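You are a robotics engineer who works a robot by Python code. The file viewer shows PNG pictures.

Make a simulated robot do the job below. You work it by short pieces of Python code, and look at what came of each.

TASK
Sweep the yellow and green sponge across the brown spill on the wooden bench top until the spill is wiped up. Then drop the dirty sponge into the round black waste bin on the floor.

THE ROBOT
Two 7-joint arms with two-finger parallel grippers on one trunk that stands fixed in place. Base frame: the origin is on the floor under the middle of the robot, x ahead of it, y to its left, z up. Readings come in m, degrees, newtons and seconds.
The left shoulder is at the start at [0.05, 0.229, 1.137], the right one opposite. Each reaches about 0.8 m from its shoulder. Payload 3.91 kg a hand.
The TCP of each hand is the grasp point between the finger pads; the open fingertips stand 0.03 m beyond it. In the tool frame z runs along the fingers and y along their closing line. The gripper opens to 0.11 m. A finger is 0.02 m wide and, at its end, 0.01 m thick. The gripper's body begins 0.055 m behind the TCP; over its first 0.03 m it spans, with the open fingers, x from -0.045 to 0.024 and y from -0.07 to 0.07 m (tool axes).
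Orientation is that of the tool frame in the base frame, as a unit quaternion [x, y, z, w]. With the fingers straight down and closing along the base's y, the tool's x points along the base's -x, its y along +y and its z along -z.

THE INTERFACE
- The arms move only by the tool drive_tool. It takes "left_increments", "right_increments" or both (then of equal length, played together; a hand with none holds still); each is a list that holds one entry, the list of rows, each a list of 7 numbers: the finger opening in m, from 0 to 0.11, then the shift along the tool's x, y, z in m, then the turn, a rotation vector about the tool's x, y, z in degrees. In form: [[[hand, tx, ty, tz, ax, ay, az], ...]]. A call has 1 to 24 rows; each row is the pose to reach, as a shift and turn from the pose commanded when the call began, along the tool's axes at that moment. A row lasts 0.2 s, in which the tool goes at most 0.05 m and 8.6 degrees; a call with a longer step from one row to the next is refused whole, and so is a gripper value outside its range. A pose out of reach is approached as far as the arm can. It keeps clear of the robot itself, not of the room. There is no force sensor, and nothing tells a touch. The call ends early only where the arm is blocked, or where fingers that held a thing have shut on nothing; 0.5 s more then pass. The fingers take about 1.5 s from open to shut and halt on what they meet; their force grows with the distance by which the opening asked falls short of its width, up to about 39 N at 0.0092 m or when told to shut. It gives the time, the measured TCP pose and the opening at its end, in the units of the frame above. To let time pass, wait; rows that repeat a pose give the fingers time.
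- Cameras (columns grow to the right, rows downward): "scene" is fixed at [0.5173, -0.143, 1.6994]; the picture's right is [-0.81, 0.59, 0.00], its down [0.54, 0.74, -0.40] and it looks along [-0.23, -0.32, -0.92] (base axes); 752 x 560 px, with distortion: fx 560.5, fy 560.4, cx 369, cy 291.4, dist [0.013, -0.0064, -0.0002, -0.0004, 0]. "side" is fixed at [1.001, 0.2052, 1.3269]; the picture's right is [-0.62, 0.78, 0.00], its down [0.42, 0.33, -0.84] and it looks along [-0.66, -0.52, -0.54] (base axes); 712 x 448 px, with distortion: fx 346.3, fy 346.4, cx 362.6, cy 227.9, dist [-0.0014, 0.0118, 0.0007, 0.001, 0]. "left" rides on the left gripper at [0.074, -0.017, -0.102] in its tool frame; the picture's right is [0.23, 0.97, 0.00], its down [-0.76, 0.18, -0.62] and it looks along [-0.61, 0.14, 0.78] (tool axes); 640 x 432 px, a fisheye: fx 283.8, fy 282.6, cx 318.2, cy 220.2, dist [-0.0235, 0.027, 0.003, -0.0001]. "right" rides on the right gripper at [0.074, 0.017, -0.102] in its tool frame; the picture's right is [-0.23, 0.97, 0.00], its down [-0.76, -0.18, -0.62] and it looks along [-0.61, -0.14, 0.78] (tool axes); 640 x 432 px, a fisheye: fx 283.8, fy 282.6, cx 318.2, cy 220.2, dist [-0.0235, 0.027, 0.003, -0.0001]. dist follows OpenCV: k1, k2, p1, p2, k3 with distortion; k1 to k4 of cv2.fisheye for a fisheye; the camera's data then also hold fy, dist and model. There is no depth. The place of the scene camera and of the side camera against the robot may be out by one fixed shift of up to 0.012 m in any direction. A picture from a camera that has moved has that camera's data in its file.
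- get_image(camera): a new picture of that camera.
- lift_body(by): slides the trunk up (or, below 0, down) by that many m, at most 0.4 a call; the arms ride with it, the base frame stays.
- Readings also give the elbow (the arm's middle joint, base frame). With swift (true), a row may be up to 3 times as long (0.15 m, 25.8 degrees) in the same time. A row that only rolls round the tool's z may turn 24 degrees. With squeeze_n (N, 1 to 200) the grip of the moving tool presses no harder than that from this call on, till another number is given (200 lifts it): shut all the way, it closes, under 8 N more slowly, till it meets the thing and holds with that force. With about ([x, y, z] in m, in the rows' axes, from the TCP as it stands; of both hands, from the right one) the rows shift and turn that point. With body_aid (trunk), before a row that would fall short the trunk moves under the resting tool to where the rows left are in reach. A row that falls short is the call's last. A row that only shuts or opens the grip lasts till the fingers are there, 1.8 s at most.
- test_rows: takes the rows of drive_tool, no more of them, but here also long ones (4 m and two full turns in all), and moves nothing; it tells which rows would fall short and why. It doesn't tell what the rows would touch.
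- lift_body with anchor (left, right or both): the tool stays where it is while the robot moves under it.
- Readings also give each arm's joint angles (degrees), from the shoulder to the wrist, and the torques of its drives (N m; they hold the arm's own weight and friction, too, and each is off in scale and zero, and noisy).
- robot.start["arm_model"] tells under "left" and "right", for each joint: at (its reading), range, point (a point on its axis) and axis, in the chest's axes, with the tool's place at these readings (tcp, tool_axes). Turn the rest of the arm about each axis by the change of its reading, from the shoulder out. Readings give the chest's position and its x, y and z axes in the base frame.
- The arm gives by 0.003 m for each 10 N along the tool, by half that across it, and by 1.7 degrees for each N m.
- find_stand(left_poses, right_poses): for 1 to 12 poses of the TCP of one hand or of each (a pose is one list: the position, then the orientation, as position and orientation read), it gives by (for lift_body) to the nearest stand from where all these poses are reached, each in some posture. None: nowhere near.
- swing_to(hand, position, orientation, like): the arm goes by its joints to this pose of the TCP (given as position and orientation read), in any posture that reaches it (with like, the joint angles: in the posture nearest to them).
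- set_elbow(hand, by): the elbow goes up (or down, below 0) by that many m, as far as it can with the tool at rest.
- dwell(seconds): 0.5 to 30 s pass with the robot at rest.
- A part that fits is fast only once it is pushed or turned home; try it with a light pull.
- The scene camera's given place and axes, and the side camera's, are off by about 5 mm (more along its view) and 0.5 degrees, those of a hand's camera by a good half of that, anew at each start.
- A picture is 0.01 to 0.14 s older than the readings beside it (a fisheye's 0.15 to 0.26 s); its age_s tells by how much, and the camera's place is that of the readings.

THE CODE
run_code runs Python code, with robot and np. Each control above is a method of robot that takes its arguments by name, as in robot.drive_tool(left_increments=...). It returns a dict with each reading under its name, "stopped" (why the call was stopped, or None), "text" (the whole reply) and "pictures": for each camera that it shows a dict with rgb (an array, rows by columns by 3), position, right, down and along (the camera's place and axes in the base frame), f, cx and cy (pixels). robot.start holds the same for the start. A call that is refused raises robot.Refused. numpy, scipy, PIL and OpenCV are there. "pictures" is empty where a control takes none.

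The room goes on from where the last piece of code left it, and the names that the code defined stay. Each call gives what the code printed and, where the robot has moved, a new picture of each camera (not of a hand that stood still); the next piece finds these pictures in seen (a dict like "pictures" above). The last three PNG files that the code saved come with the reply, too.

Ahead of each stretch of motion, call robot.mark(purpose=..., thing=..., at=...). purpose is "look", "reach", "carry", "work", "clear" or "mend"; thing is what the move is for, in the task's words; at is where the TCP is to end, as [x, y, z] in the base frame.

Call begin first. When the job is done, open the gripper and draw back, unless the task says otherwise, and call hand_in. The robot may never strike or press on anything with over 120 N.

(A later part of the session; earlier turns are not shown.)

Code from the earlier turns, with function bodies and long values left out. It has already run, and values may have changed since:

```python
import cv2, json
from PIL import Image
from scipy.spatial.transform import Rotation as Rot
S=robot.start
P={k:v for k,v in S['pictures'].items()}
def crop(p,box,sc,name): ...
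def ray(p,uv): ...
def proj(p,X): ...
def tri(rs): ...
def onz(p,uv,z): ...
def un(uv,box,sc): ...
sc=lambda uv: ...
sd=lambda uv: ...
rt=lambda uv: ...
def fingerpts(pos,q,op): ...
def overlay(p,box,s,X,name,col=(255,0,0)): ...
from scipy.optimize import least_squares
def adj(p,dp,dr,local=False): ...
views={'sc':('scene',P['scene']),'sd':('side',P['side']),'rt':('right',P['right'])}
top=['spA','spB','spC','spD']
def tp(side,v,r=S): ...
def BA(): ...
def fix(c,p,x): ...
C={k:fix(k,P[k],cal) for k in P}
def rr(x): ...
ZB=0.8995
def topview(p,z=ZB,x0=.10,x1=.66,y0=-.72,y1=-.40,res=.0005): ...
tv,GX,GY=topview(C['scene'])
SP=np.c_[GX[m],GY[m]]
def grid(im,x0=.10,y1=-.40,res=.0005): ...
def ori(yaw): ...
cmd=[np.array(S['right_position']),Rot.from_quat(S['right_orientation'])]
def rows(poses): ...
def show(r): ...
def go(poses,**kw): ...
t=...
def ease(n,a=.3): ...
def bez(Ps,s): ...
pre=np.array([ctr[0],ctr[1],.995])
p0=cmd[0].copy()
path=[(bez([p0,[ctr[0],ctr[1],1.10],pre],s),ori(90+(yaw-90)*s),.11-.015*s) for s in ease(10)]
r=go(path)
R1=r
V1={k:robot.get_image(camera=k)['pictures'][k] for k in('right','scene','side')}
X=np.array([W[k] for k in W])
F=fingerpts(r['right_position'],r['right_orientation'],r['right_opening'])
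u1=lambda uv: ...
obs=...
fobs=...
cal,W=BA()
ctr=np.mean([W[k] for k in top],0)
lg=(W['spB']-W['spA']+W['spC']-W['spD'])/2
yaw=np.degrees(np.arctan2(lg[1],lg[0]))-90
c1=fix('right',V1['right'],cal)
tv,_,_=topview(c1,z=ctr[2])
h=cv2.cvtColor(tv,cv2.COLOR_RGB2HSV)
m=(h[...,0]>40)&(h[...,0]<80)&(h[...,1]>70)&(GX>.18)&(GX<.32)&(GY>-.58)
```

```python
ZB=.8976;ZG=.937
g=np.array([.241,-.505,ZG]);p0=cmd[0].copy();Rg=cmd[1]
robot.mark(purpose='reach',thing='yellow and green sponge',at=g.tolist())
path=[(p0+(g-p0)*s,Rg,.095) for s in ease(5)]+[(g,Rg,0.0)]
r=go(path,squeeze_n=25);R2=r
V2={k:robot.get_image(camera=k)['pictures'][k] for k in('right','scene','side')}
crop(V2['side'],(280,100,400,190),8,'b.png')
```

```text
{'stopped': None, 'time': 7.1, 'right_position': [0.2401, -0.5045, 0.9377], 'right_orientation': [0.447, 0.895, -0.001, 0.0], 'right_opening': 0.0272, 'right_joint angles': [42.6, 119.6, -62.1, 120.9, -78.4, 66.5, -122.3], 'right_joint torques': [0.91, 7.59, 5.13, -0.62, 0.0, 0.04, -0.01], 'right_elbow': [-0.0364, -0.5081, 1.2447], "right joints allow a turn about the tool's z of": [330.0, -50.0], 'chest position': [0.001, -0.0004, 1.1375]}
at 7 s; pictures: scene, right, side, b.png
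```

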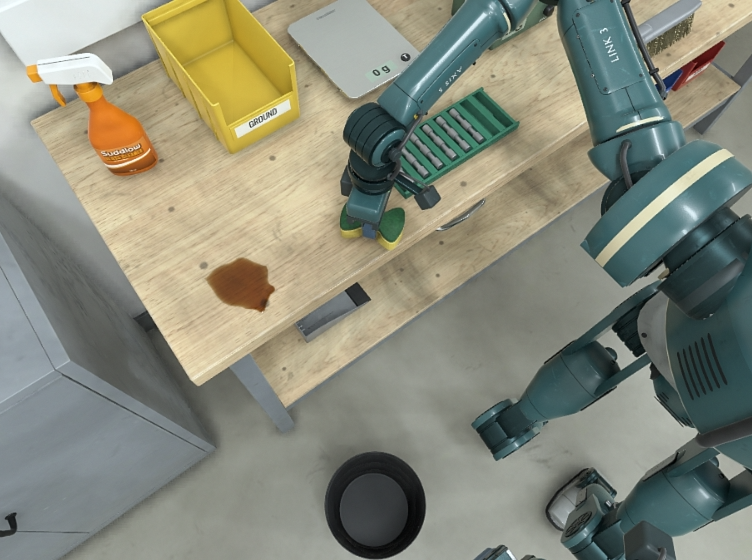

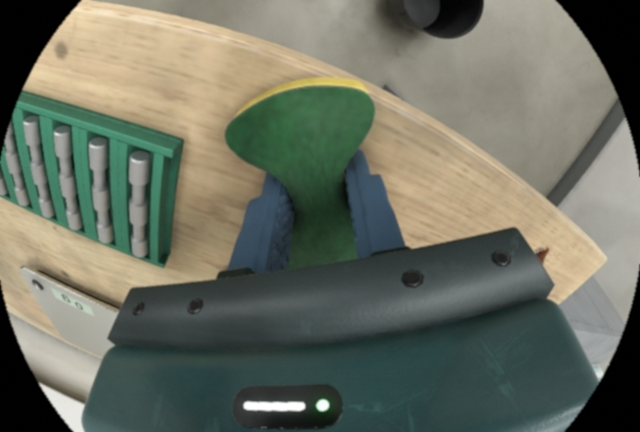

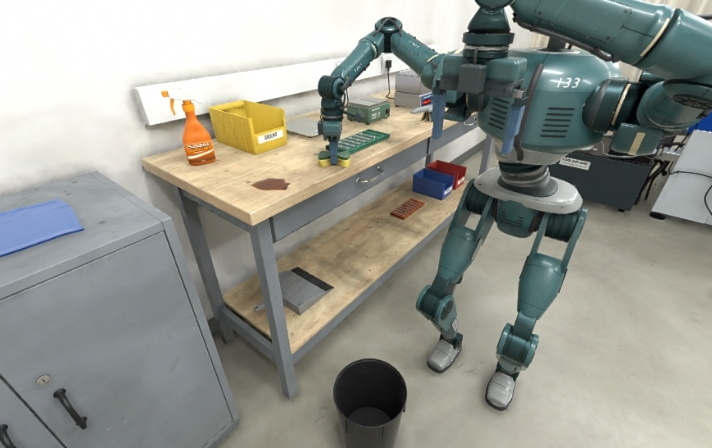

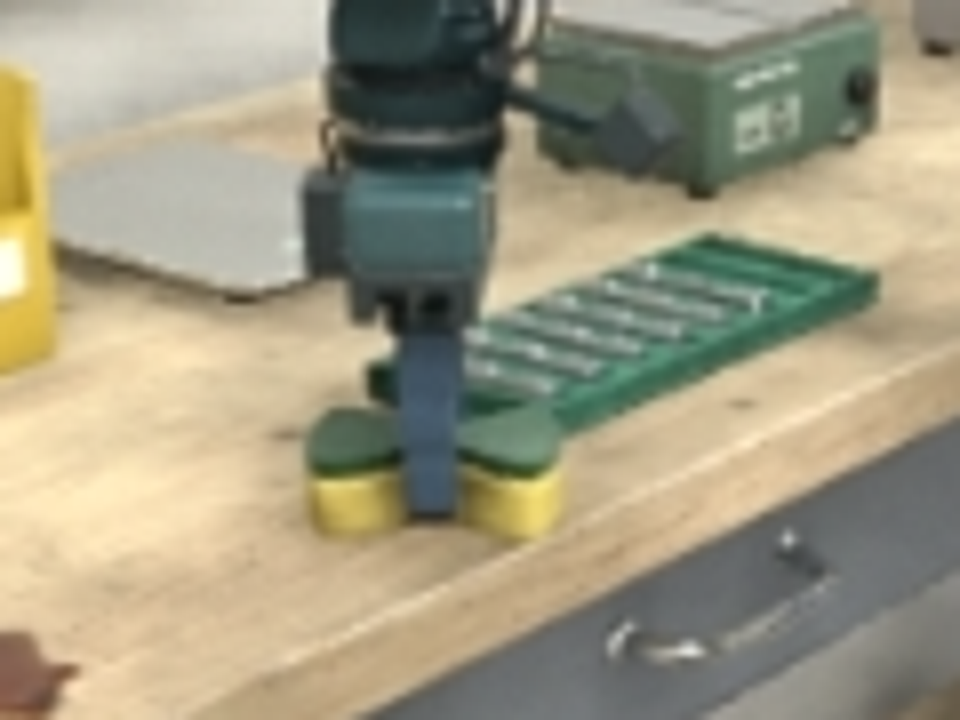

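```python
GR=.041;ZW=.9335
a=np.array([.375,-.558,ZW]);p0=cmd[0].copy()
robot.mark(purpose='carry',thing='yellow and green sponge',at=a.tolist())
path=[(bez([p0,p0+[0.01,0,.04],a+[-.02,0,.04],a],s),ori(36.9*(1-s)),GR) for s in ease(9)]
r=go(path);R3=r
V3={k:robot.get_image(camera=k)['pictures'][k] for k in('right','scene','side')}
crop(V3['side'],(235,115,355,205),8,'b.png')
```

```text
{'stopped': None, 'time': 9.4, 'right_position': [0.3734, -0.5585, 0.9355], 'right_orientation': [0.707, 0.707, 0.001, 0.0], 'right_opening': 0.0459, 'right_joint angles': [35.6, 88.8, -36.6, 89.2, -90.9, 89.0, -90.1], 'right_joint torques': [5.23, 9.5, 6.02, -0.13, -0.09, -0.2, 0.04], 'right_elbow': [0.0723, -0.5389, 1.1297], "right joints allow a turn about the tool's z of": [260.0, -80.0], 'chest position': [0.001, -0.0004, 1.1376]}
at 9 s; pictures: scene, right, side, b.png
```

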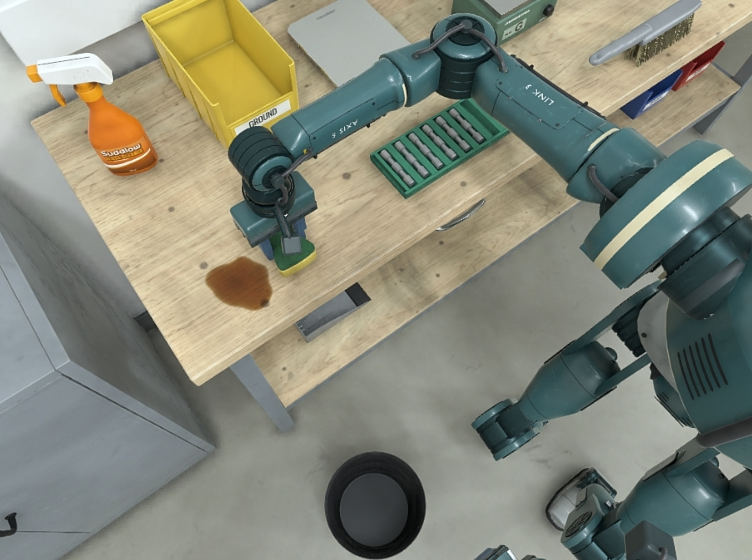

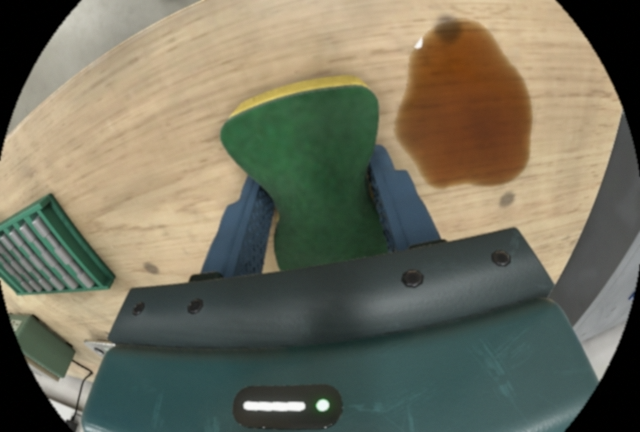

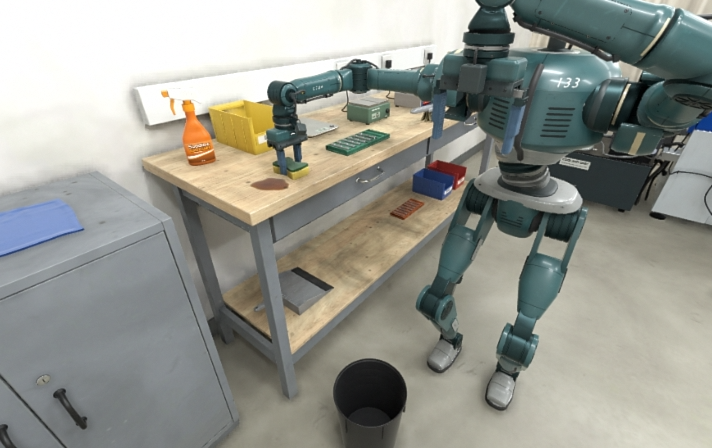

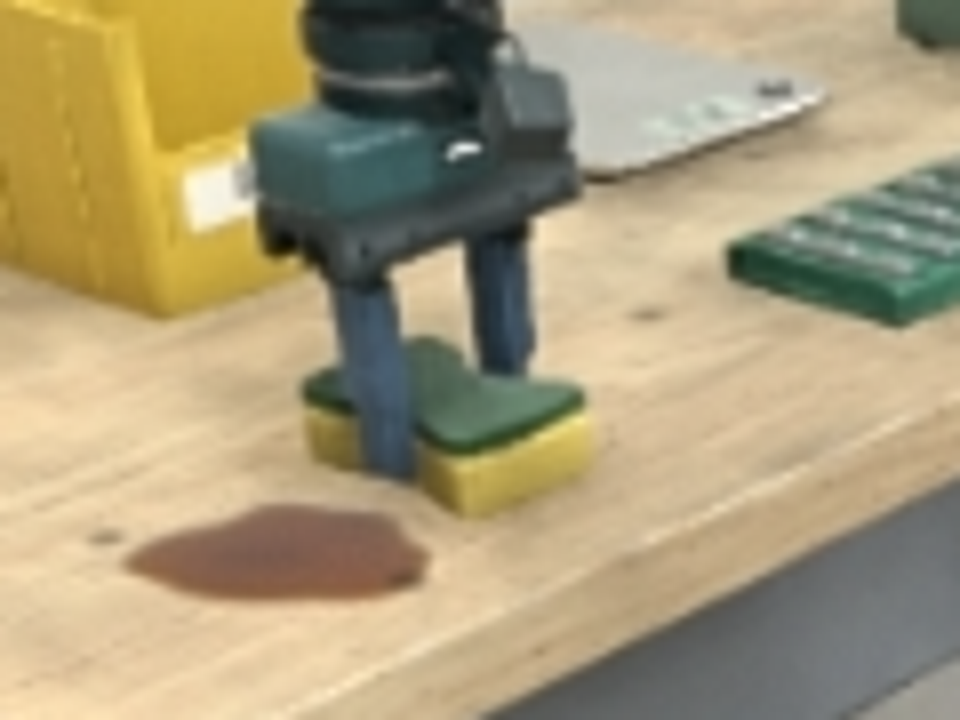

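```python
b=np.array([.54,-.56,ZW-.0005]);p0=cmd[0].copy()
robot.mark(purpose='work',thing='brown spill',at=b.tolist())
r=go([(p0+(b-p0)*s,ori(0),GR) for s in ease(17,.15)])
def look():
    V={k:robot.get_image(camera=k)['pictures'][k] for k in('right','scene','side')}
    t1,_,_=topview(fix('scene',V['scene'],cal),z=ZB);t2,_,_=topview(fix('right',V['right'],cal),z=ZB)
    Image.fromarray(np.hstack([grid(t1)[:,380:1040],grid(t2)[:,380:1040]])).save('a.png')
    crop(V['side'],(205,135,325,225),8,'b.png')
    return V
V4=look()
```

```text
{'stopped': None, 'time': 13.2, 'right_position': [0.5381, -0.5585, 0.9361], 'right_orientation': [0.708, 0.706, -0.002, -0.002], 'right_opening': 0.0425, 'right_joint angles': [73.1, 48.1, -44.8, 37.1, -123.0, 99.7, -108.1], 'right_joint torques': [12.44, 1.39, 3.19, 2.82, 0.2, -0.57, -0.04], 'right_elbow': [0.2605, -0.451, 1.0867], "right joints allow a turn about the tool's z of": [290.0, -60.0], 'chest position': [0.0006, -0.0003, 1.1375]}
at 13 s; pictures: scene, right, side, a.png, b.png
```

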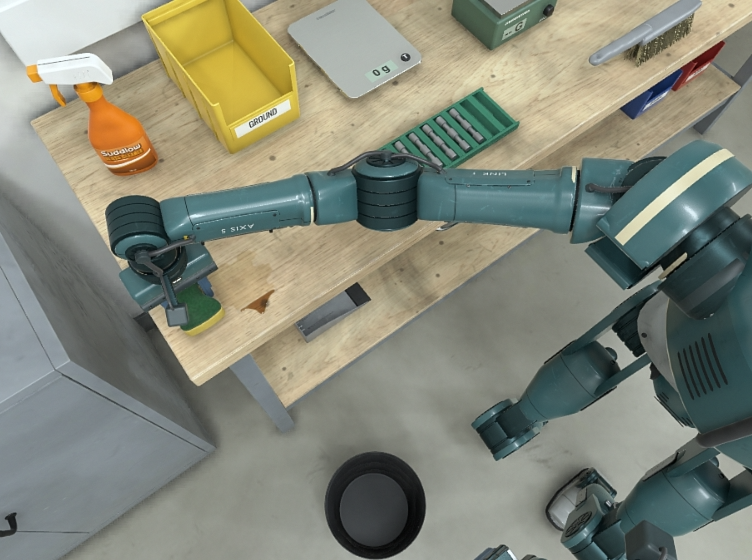

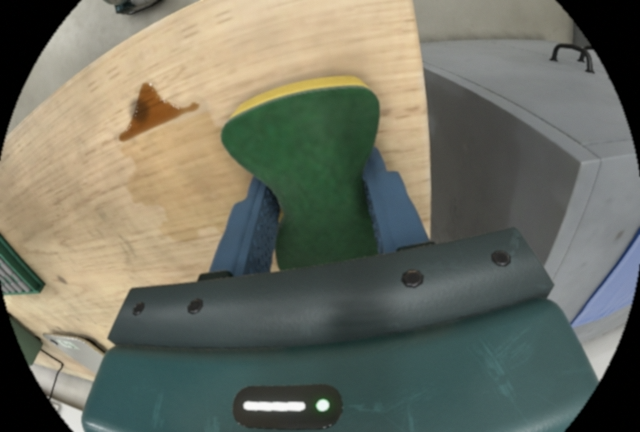

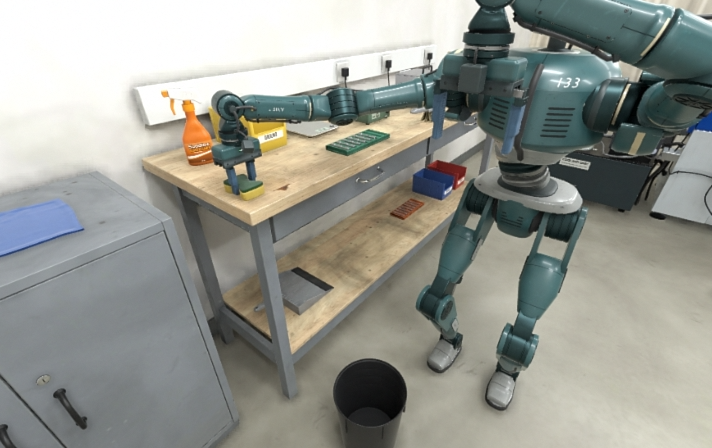

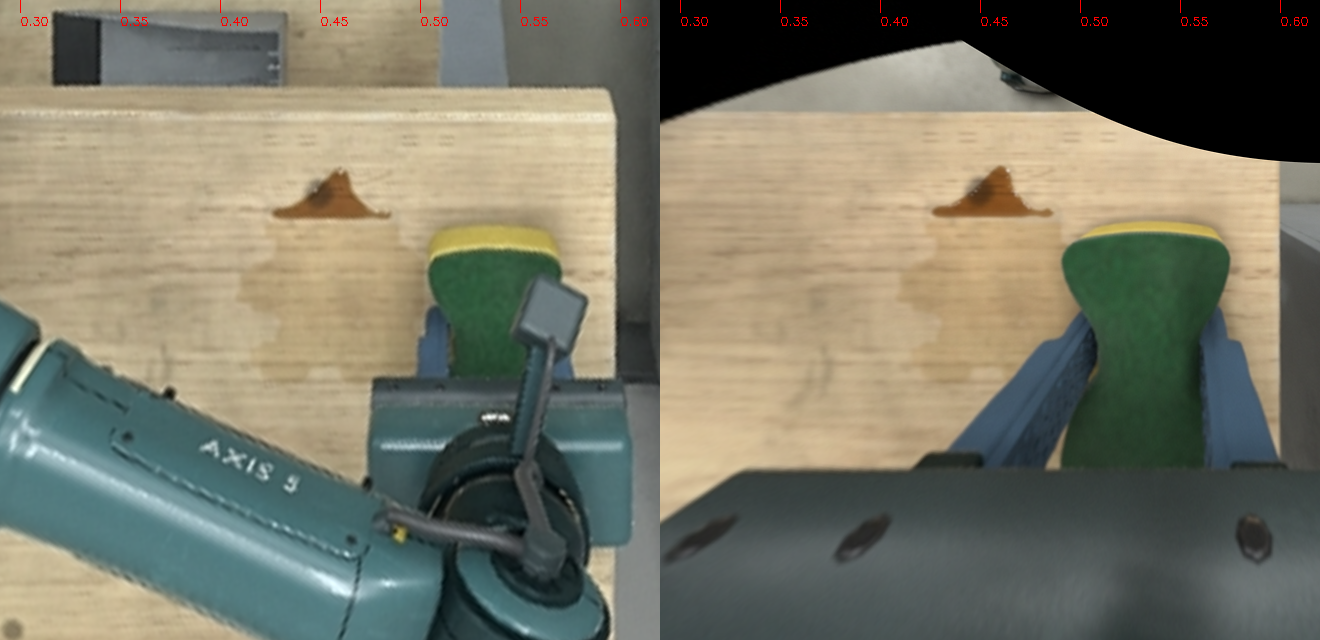

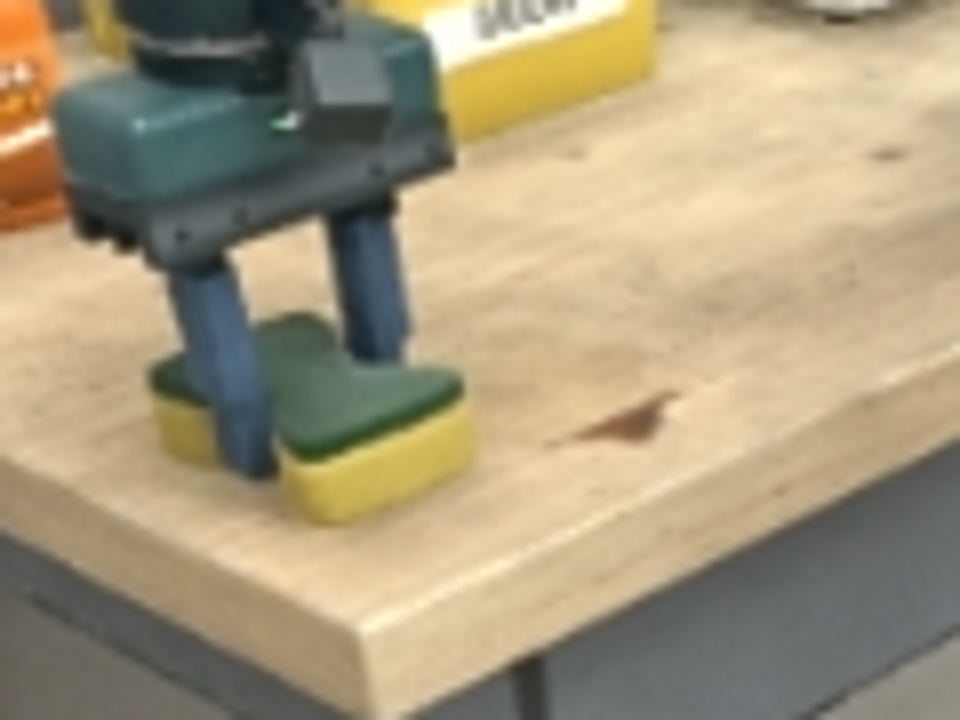

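```python
def polyline(pts,n,a=.12,smooth=.012):
    pts=np.array(pts,float);d=np.r_[0,np.cumsum(np.linalg.norm(np.diff(pts,axis=0),axis=1))]
    s=np.linspace(0,d[-1],600);Q=np.stack([np.interp(s,d,pts[:,i]) for i in range(3)],1)
    k=max(1,int(smooth/(s[1]-s[0])))
    E=np.vstack([2*Q[0]-Q[k:0:-1],Q,2*Q[-1]-Q[-2:-k-2:-1]])
    Q=np.stack([np.convolve(E[:,i],np.ones(2*k+1)/(2*k+1),'valid') for i in range(3)],1)
    return np.stack([np.interp(ease(n,a)*d[-1],s,Q[:,i]) for i in range(3)],1)
ZW=.933
Q=polyline([cmd[0],[.535,-.519,ZW],[.368,-.519,ZW]],20)
robot.mark(purpose='work',thing='brown spill',at=Q[-1].tolist())
r=go([(q,ori(0),GR) for q in Q]);V5=look()
```

```text
{'stopped': None, 'time': 17.5, 'right_position': [0.371, -0.5173, 0.9356], 'right_orientation': [0.708, 0.706, 0.004, 0.003], 'right_opening': 0.0425, 'right_joint angles': [34.8, 90.1, -37.1, 97.6, -90.2, 87.3, -82.2], 'right_joint torques': [4.3, 9.87, 5.22, -0.02, 0.03, 0.71, -0.08], 'right_elbow': [0.0681, -0.5372, 1.1342], "right joints allow a turn about the tool's z of": [250.0, -90.0], 'chest position': [0.0011, -0.0003, 1.1375]}
at 18 s; pictures: scene, right, side, a.png, b.png
```

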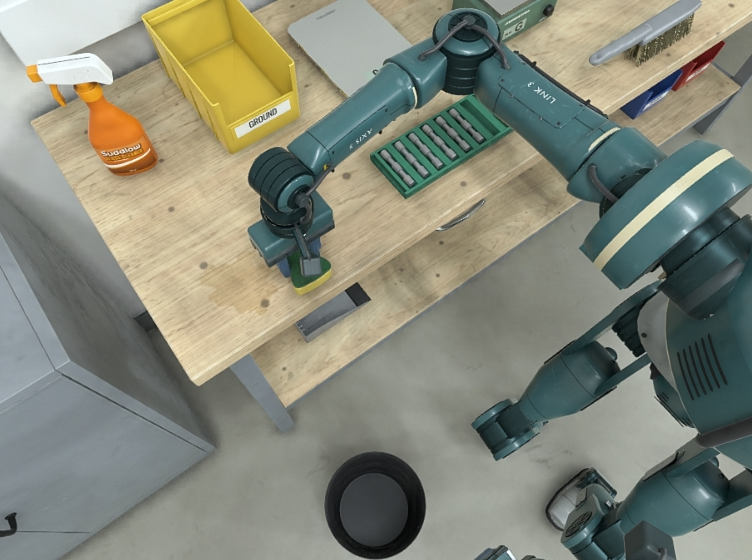

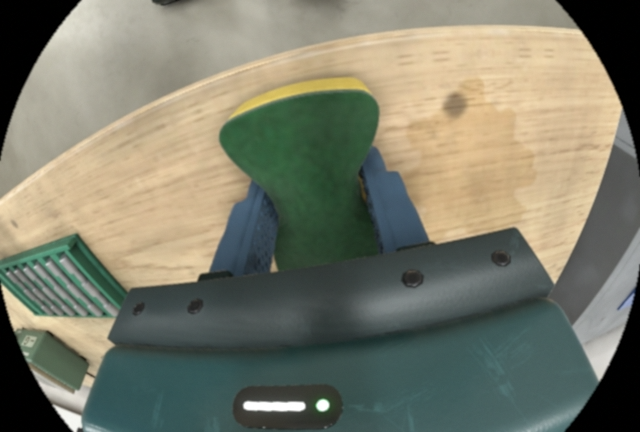

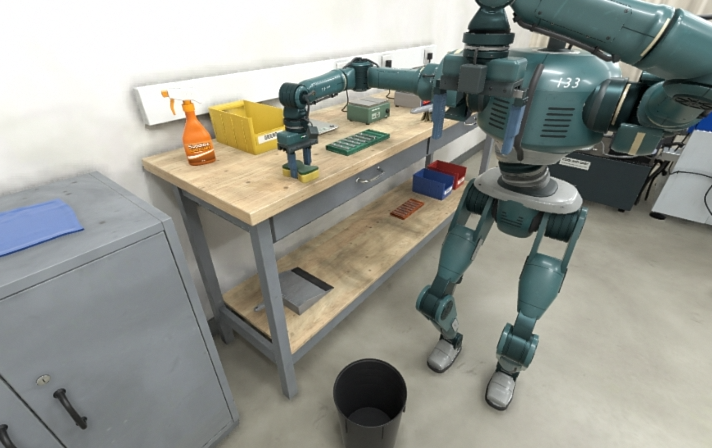

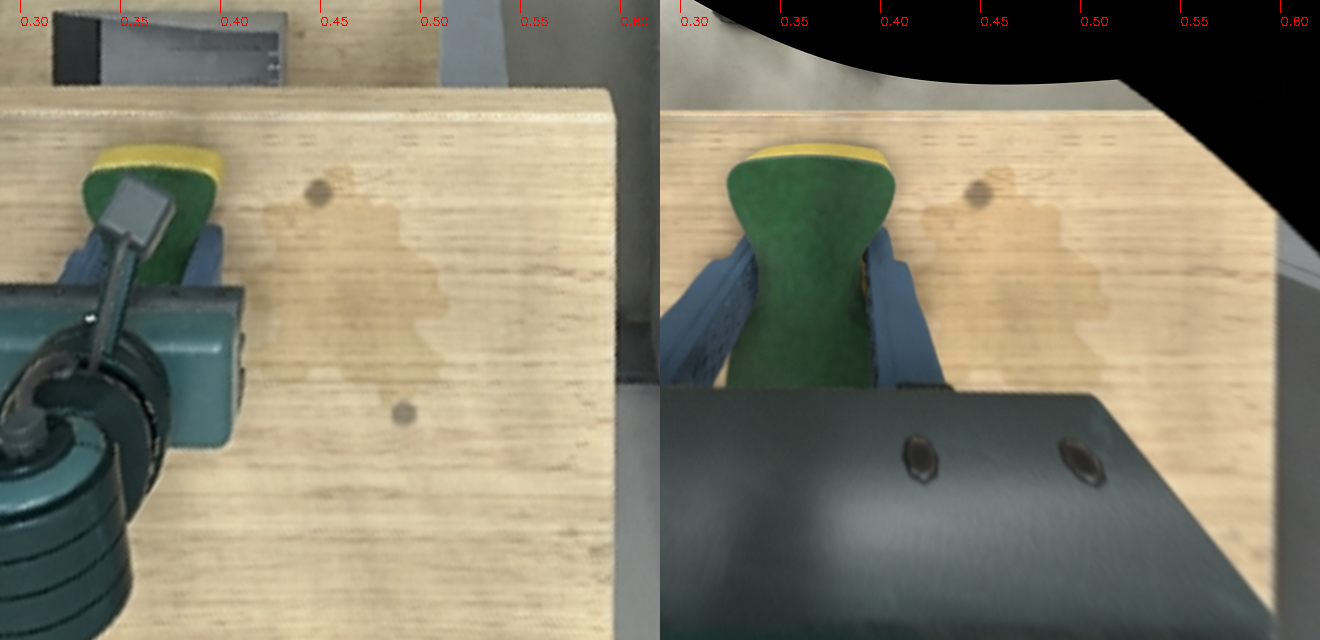

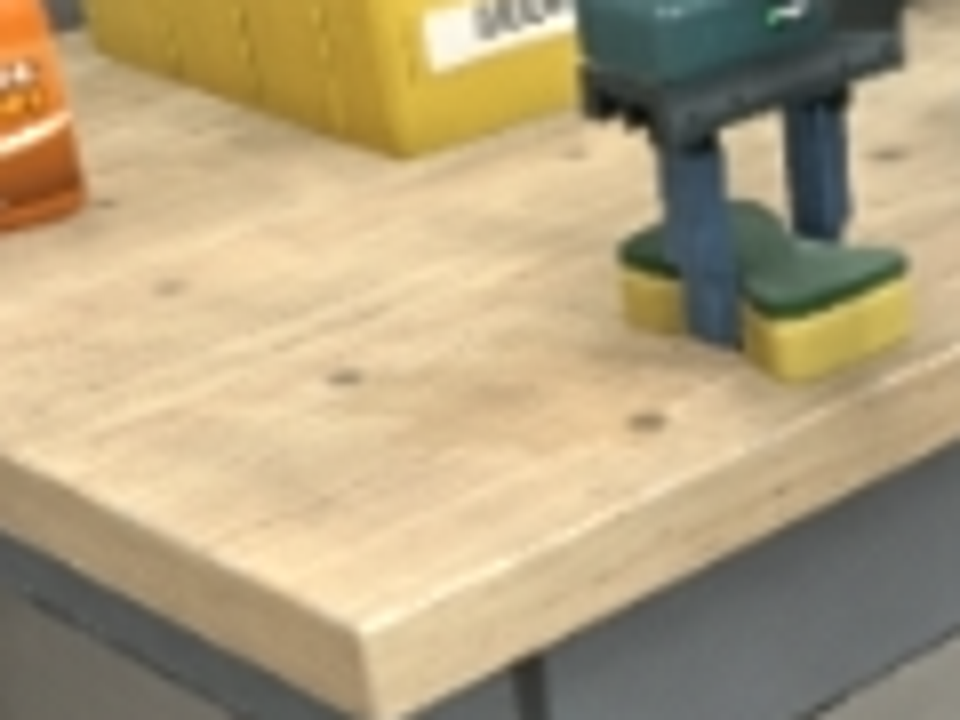

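```python
def avg(cam,n=8):
    L=[robot.get_image(camera=cam)['pictures'][cam] for _ in range(n)]
    p=dict(L[0]);p['rgb']=np.mean([l['rgb'] for l in L],0).round().astype(np.uint8);return p
def tint(p,cam='scene'):
    t=cv2.GaussianBlur(topview(fix(cam,p,cal),z=ZB)[0].astype(np.float32),(0,0),2)+1
    v=np.log(t[...,0]/t[...,2]);return v
def box(v,x0,x1,y0,y1): return float(v[(GX>x0)&(GX<x1)&(GY>y0)&(GY<y1)].mean())
A5=avg('scene')
def rep(ps):
    ims=[]
    for p in ps:
        v=tint(p);ref=box(v,.43,.49,-.478,-.465)
        print('ref %.3f'%ref,['%.3f'%(box(v,*b)-ref) for b in[(.435,.47,-.56,-.515),(.43,.47,-.583,-.57),(.43,.47,-.62,-.603)]])
        ims.append(cv2.applyColorMap(np.clip((v-ref+.08)/.3*255,0,255).astype(np.uint8),cv2.COLORMAP_VIRIDIS)[80:520,480:1000,::-1])
    Image.fromarray(np.hstack(ims)).save('a.png')
rep([P['scene'],V4['scene'],A5])
crop(avg('right'),(300,60,580,260),4,'b.png')
```

```text
ref 0.267 ['0.804', '0.703', '0.006']
ref 0.268 ['0.125', '0.112', '0.024']
ref 0.269 ['0.106', '0.083', '0.011']
at 18 s; pictures: a.png, b.png
```

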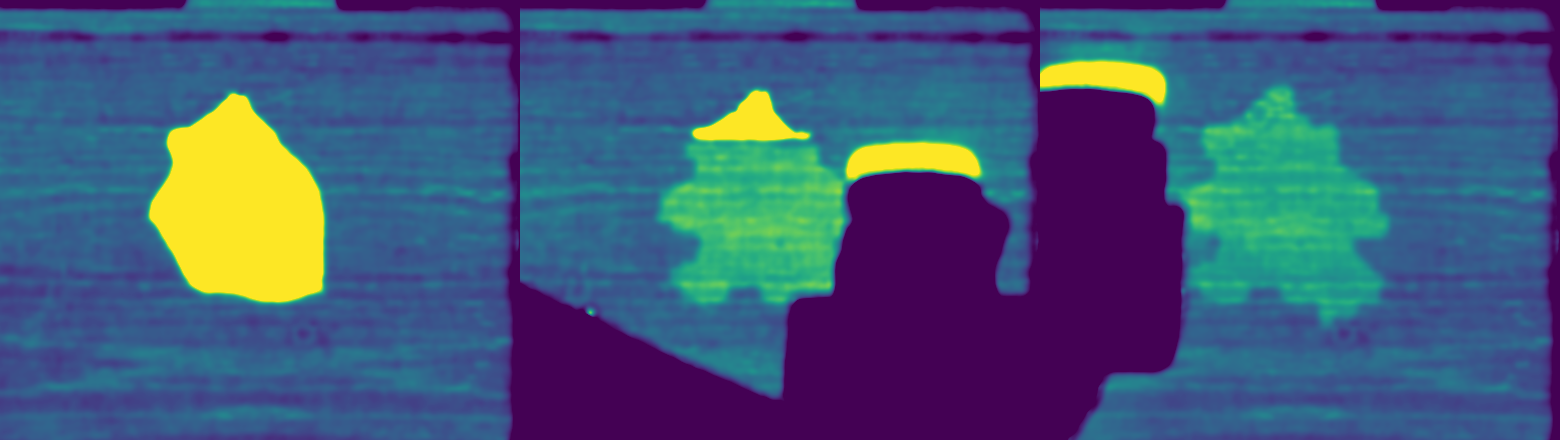

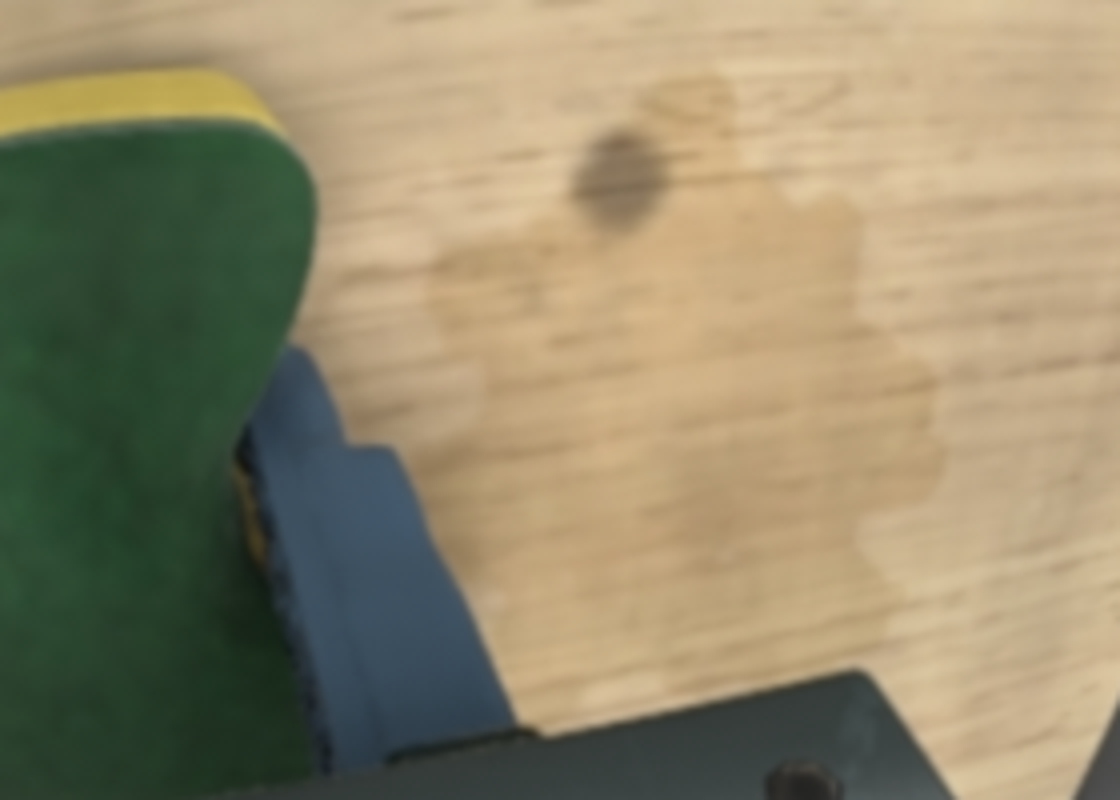

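```python
ZW=.929
Q=polyline([cmd[0],[.378,-.564,ZW],[.54,-.564,ZW]],20)
robot.mark(purpose='work',thing='brown spill',at=Q[-1].tolist())
r=go([(q,ori(0),GR) for q in Q]);V6=look()
import shutil;shutil.copy('a.png','c.png')
A6=avg('scene');rep([V4['scene'],A5,A6])
```

```text
{'stopped': None, 'time': 21.8, 'right_position': [0.5375, -0.5633, 0.9346], 'right_orientation': [0.709, 0.705, -0.002, -0.003], 'right_opening': 0.0429, 'right_joint angles': [73.2, 47.2, -43.1, 34.6, -125.1, 99.4, -109.8], 'right_joint torques': [10.94, 0.74, 2.86, 3.26, 0.34, -1.17, -0.01], 'right_elbow': [0.2656, -0.4491, 1.0913], "right joints allow a turn about the tool's z of": [290.0, -60.0], 'chest position': [-0.0009, 0.001, 1.1379]}
ref 0.268 ['0.125', '0.112', '0.024']
ref 0.269 ['0.106', '0.083', '0.011']
ref 0.268 ['0.084', '0.069', '0.024']
at 22 s; pictures: scene, right, side, b.png, c.png, a.png
```

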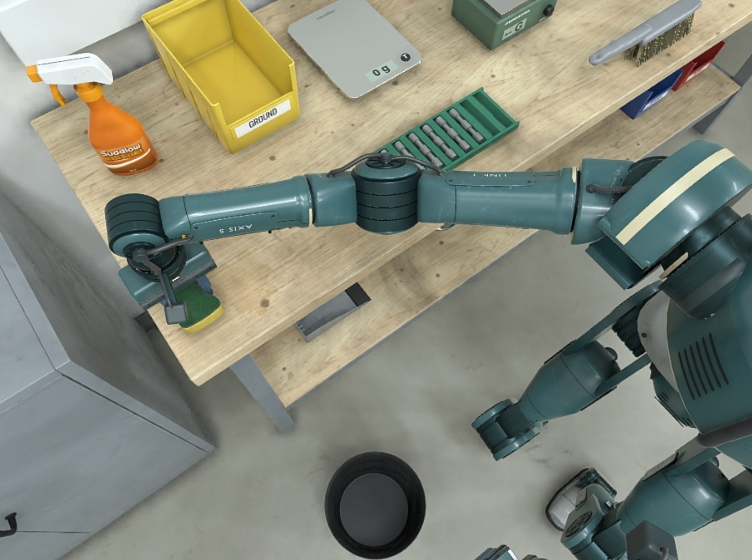

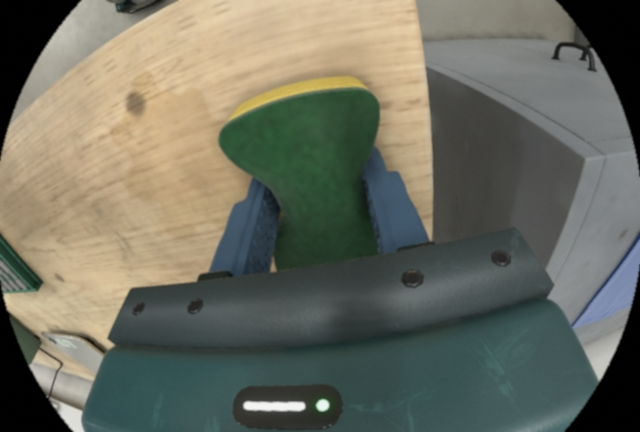

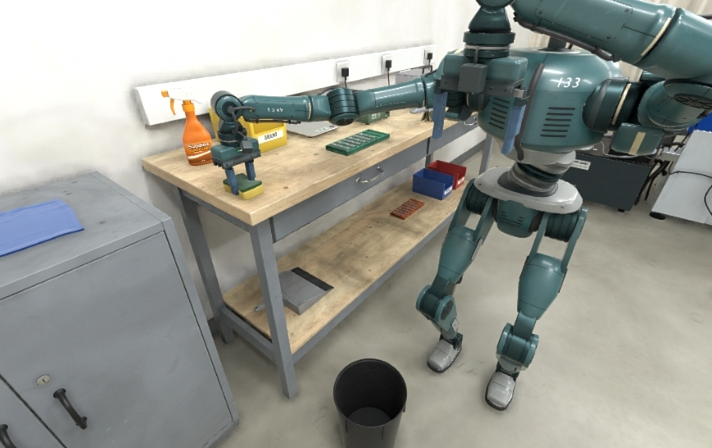

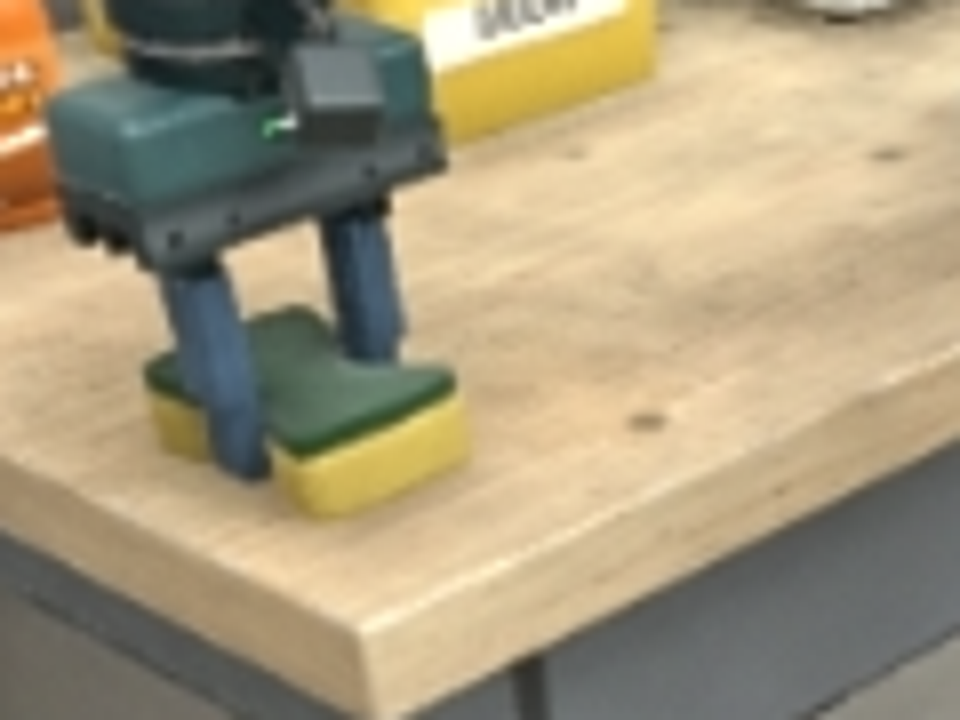

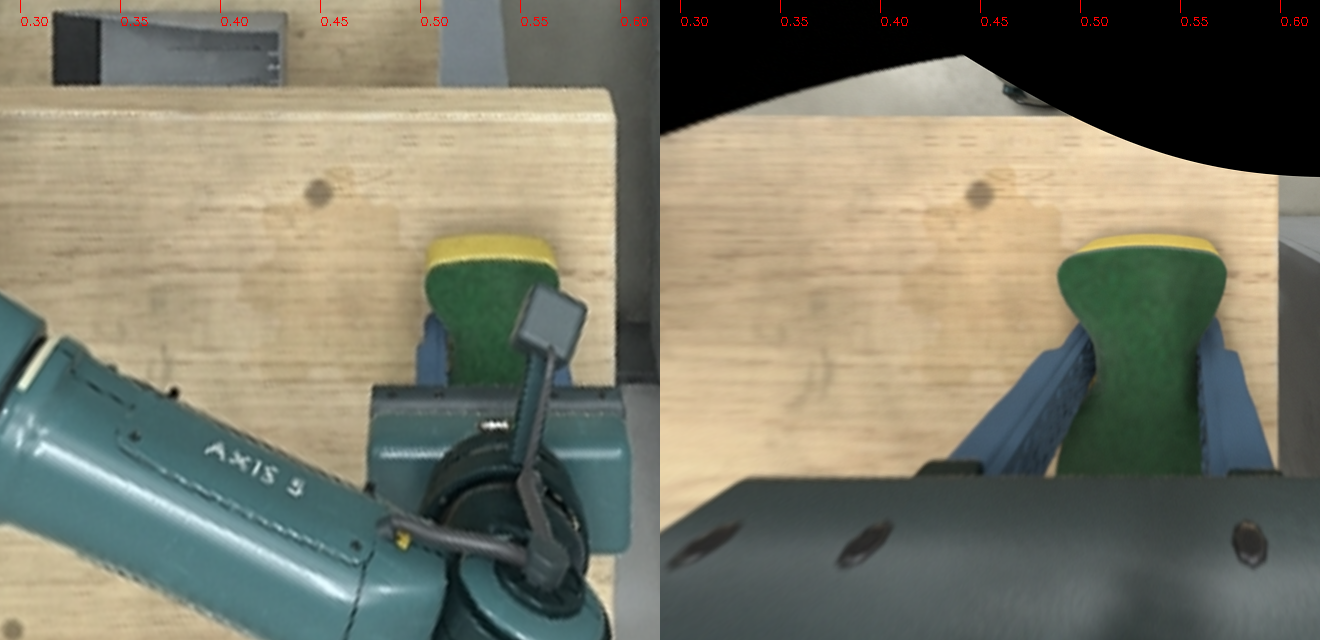

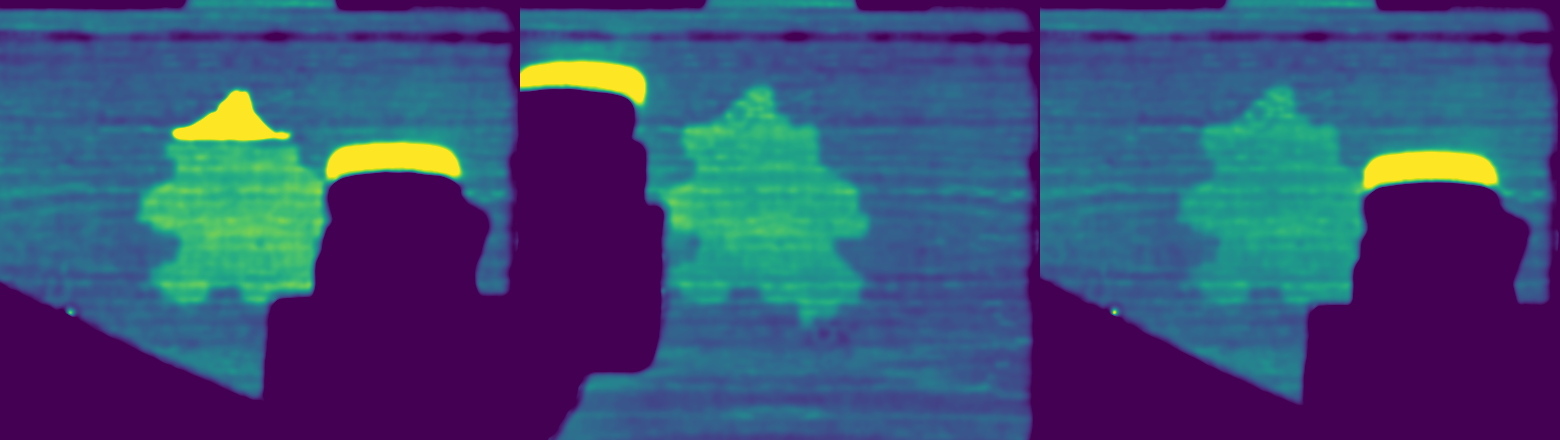

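```python
for n,p in[('t17.5',A5),('t21.8',A6)]:
    v=tint(p)
    print(n,'not swept now %.3f'%(box(v,.43,.48,-.512,-.504)-box(v,.47,.50,-.495,-.48)),'swept now %.3f'%(box(v,.435,.48,-.535,-.525)-box(v,.47,.50,-.495,-.48)))
C={k:fix(k,P[k],cal) for k in P}
s=least_squares(rr,[.45,-.2,.3,.11]);print('bin',s.x,np.abs(s.fun).max());BIN=s.x
t=robot.test_rows(right_increments=rows([([.535,-.555,.98],ori(0),GR),([.47,-.33,.98],ori(0),GR),([.458,-.2,.85],ori(0),GR),([.458,-.192,.56],ori(0),GR),([.458,-.192,.53],ori(0),GR),([.458,-.192,.50],ori(0),GR),([.458,-.192,.42],ori(0),GR)]))
print(t['text'])
```

```text
t17.5 not swept now 0.105 swept now 0.088
t21.8 not swept now 0.075 swept now 0.058
bin [ 0.4566 -0.1903  0.2661  0.1198] 0.0054169182829847395
right hand would fall short: row 7 (row 7: the arm is stretched; short by 0.071 m and 0.0 degrees; the last pose is in reach with the trunk moved by -0.15 m; with body_aid the robot looks for a place from which the rows are in reach)
at 22 s; pictures: scene, side
```

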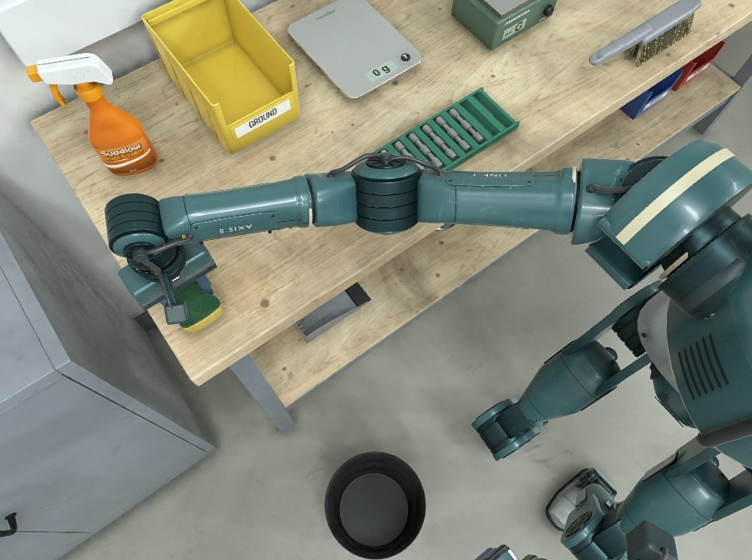

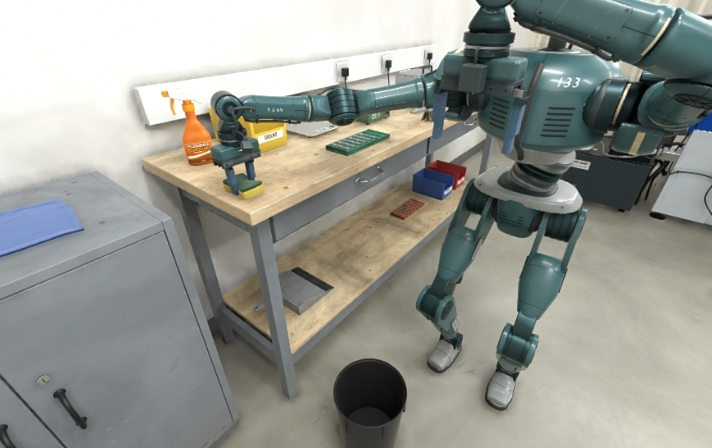

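```python
Q=polyline([cmd[0],[.536,-.56,.985],[.48,-.33,.985],[.457,-.20,.88],[.457,-.19,.78]],19,a=.25,smooth=.035)
print(np.linalg.norm(np.diff(Q,axis=0),axis=1).max())
robot.mark(purpose='carry',thing='dirty sponge',at=[.457,-.19,.515])
r=go([(q,ori(0),GR) for q in Q])
A7=avg('scene');rep([P['scene'],A6,A7])
Image.fromarray(grid(topview(fix('scene',A7,cal),z=ZB)[0])).save('b.png')
```

```text
0.0394516577695642
{'stopped': None, 'time': 26.0, 'right_position': [0.4566, -0.1892, 0.7807], 'right_orientation': [0.708, 0.707, 0.0, -0.001], 'right_opening': 0.0428, 'right_joint angles': [55.7, 40.1, -73.5, 95.0, -116.1, 85.6, -37.8], 'right_joint torques': [11.8, 1.25, 6.34, 2.85, -0.09, 0.06, 0.02], 'right_elbow': [0.2577, -0.4162, 1.0023], "right joints allow a turn about the tool's z of": [240.0, -140.0], 'chest position': [-0.0003, -0.0008, 1.1371]}
ref 0.267 ['0.804', '0.703', '0.006']
ref 0.268 ['0.084', '0.069', '0.024']
ref 0.266 ['0.066', '0.043', '0.007']
at 26 s; pictures: scene, right, side, a.png, b.png
```

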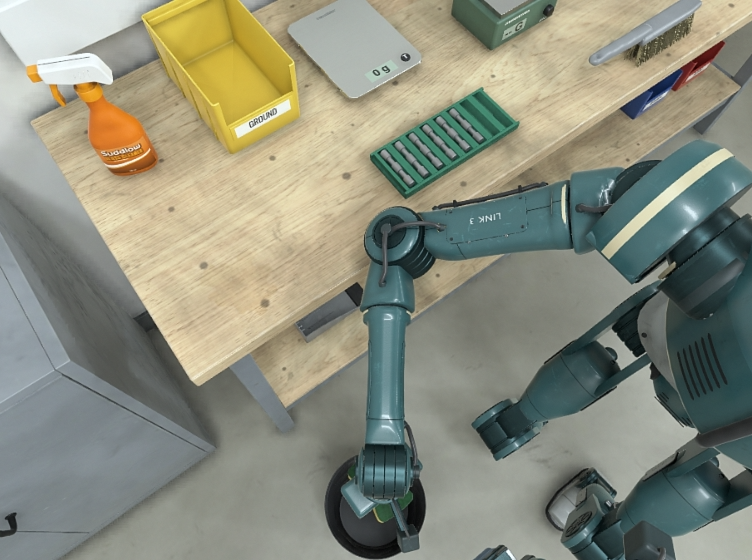

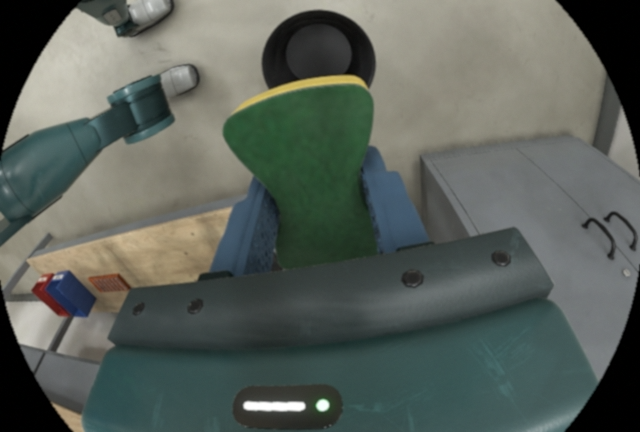

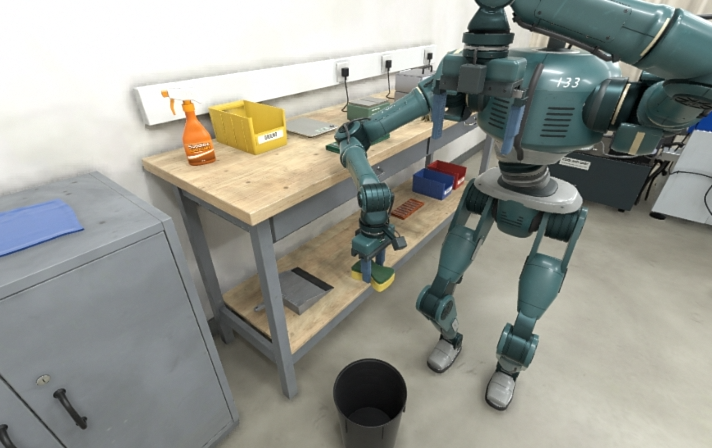

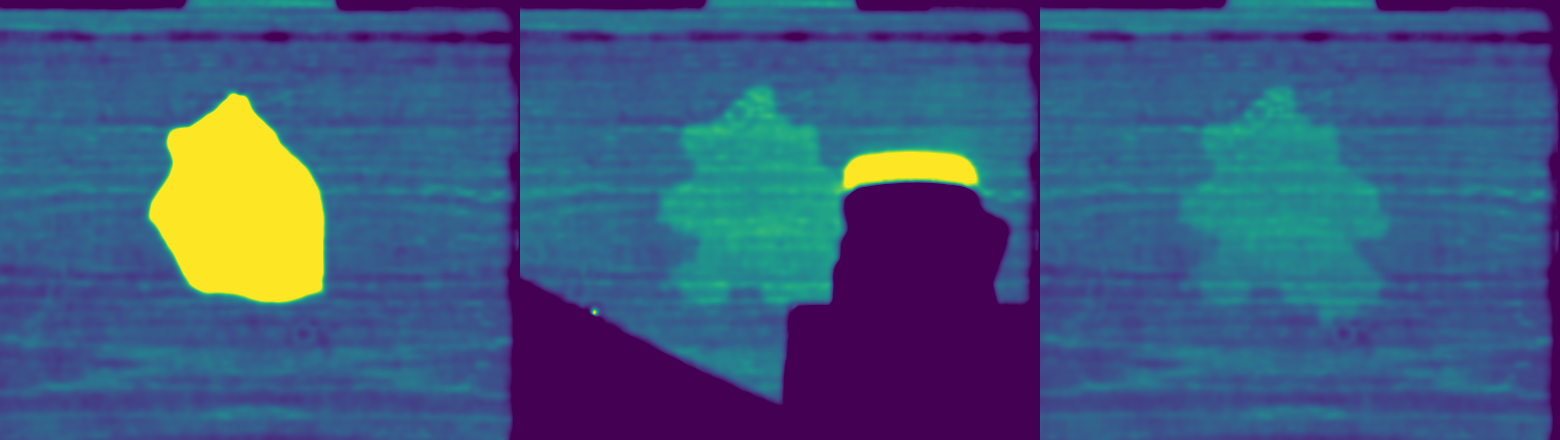

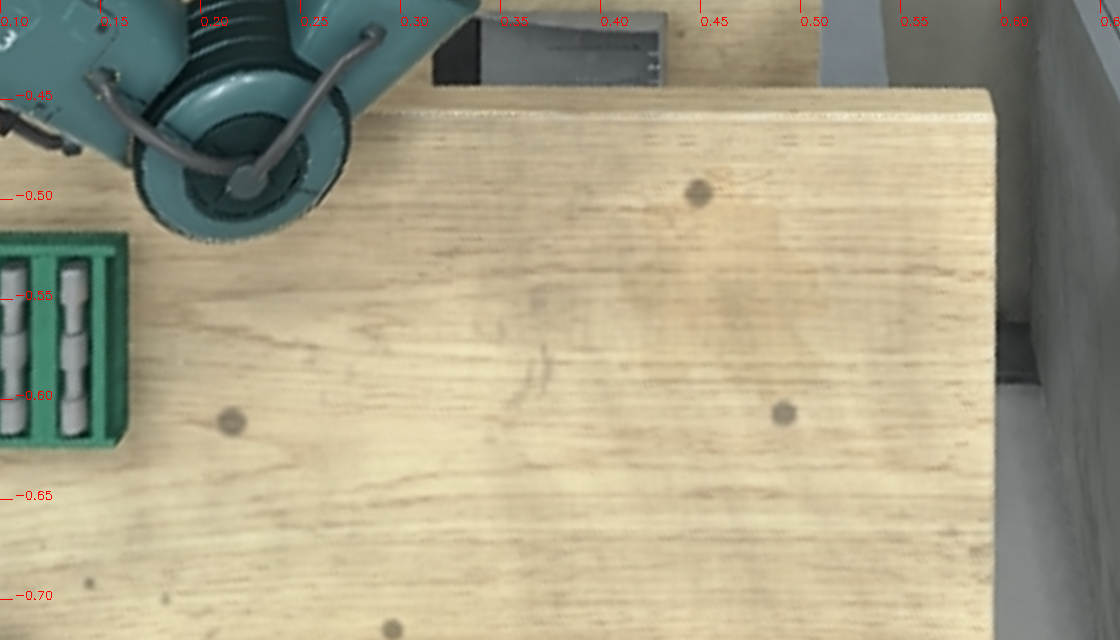

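```python
d=np.array([.457,-.19,.512]);p0=cmd[0].copy()
path=[(bez([p0,[.52,-.155,.72],[.48,-.175,.60],d],s),ori(0),GR) for s in ease(11)]
print(robot.test_rows(right_increments=rows(path))['text'])
robot.mark(purpose='carry',thing='dirty sponge',at=d.tolist())
r=go(path)
p=fix('right',robot.get_image(camera='right')['pictures']['right'],cal)
th=np.linspace(0,2*np.pi,40)
overlay(p,(160,0,480,220),3,np.c_[BIN[0]+BIN[3]*np.cos(th),BIN[1]+BIN[3]*np.sin(th),np.full(40,BIN[2])],'b.png')
A8=avg('scene');rep([A6,A7,A8])
```

```text
every row is in reach
{'stopped': None, 'time': 28.7, 'right_position': [0.4567, -0.1891, 0.5125], 'right_orientation': [0.708, 0.707, 0.0, -0.001], 'right_opening': 0.0428, 'right_joint angles': [40.0, 12.0, -79.3, 32.7, -119.4, 49.3, -63.1], 'right_joint torques': [11.82, 0.68, 2.79, 2.21, 0.03, 0.12, -0.04], 'right_elbow': [0.2482, -0.27, 0.9035], "right joints allow a turn about the tool's z of": [240.0, -110.0], 'chest position': [-0.0003, -0.0008, 1.1371]}
ref 0.268 ['0.084', '0.069', '0.024']
ref 0.266 ['0.066', '0.043', '0.007']
ref 0.264 ['0.055', '0.035', '0.009']
at 29 s; pictures: scene, right, side, b.png, a.png
```

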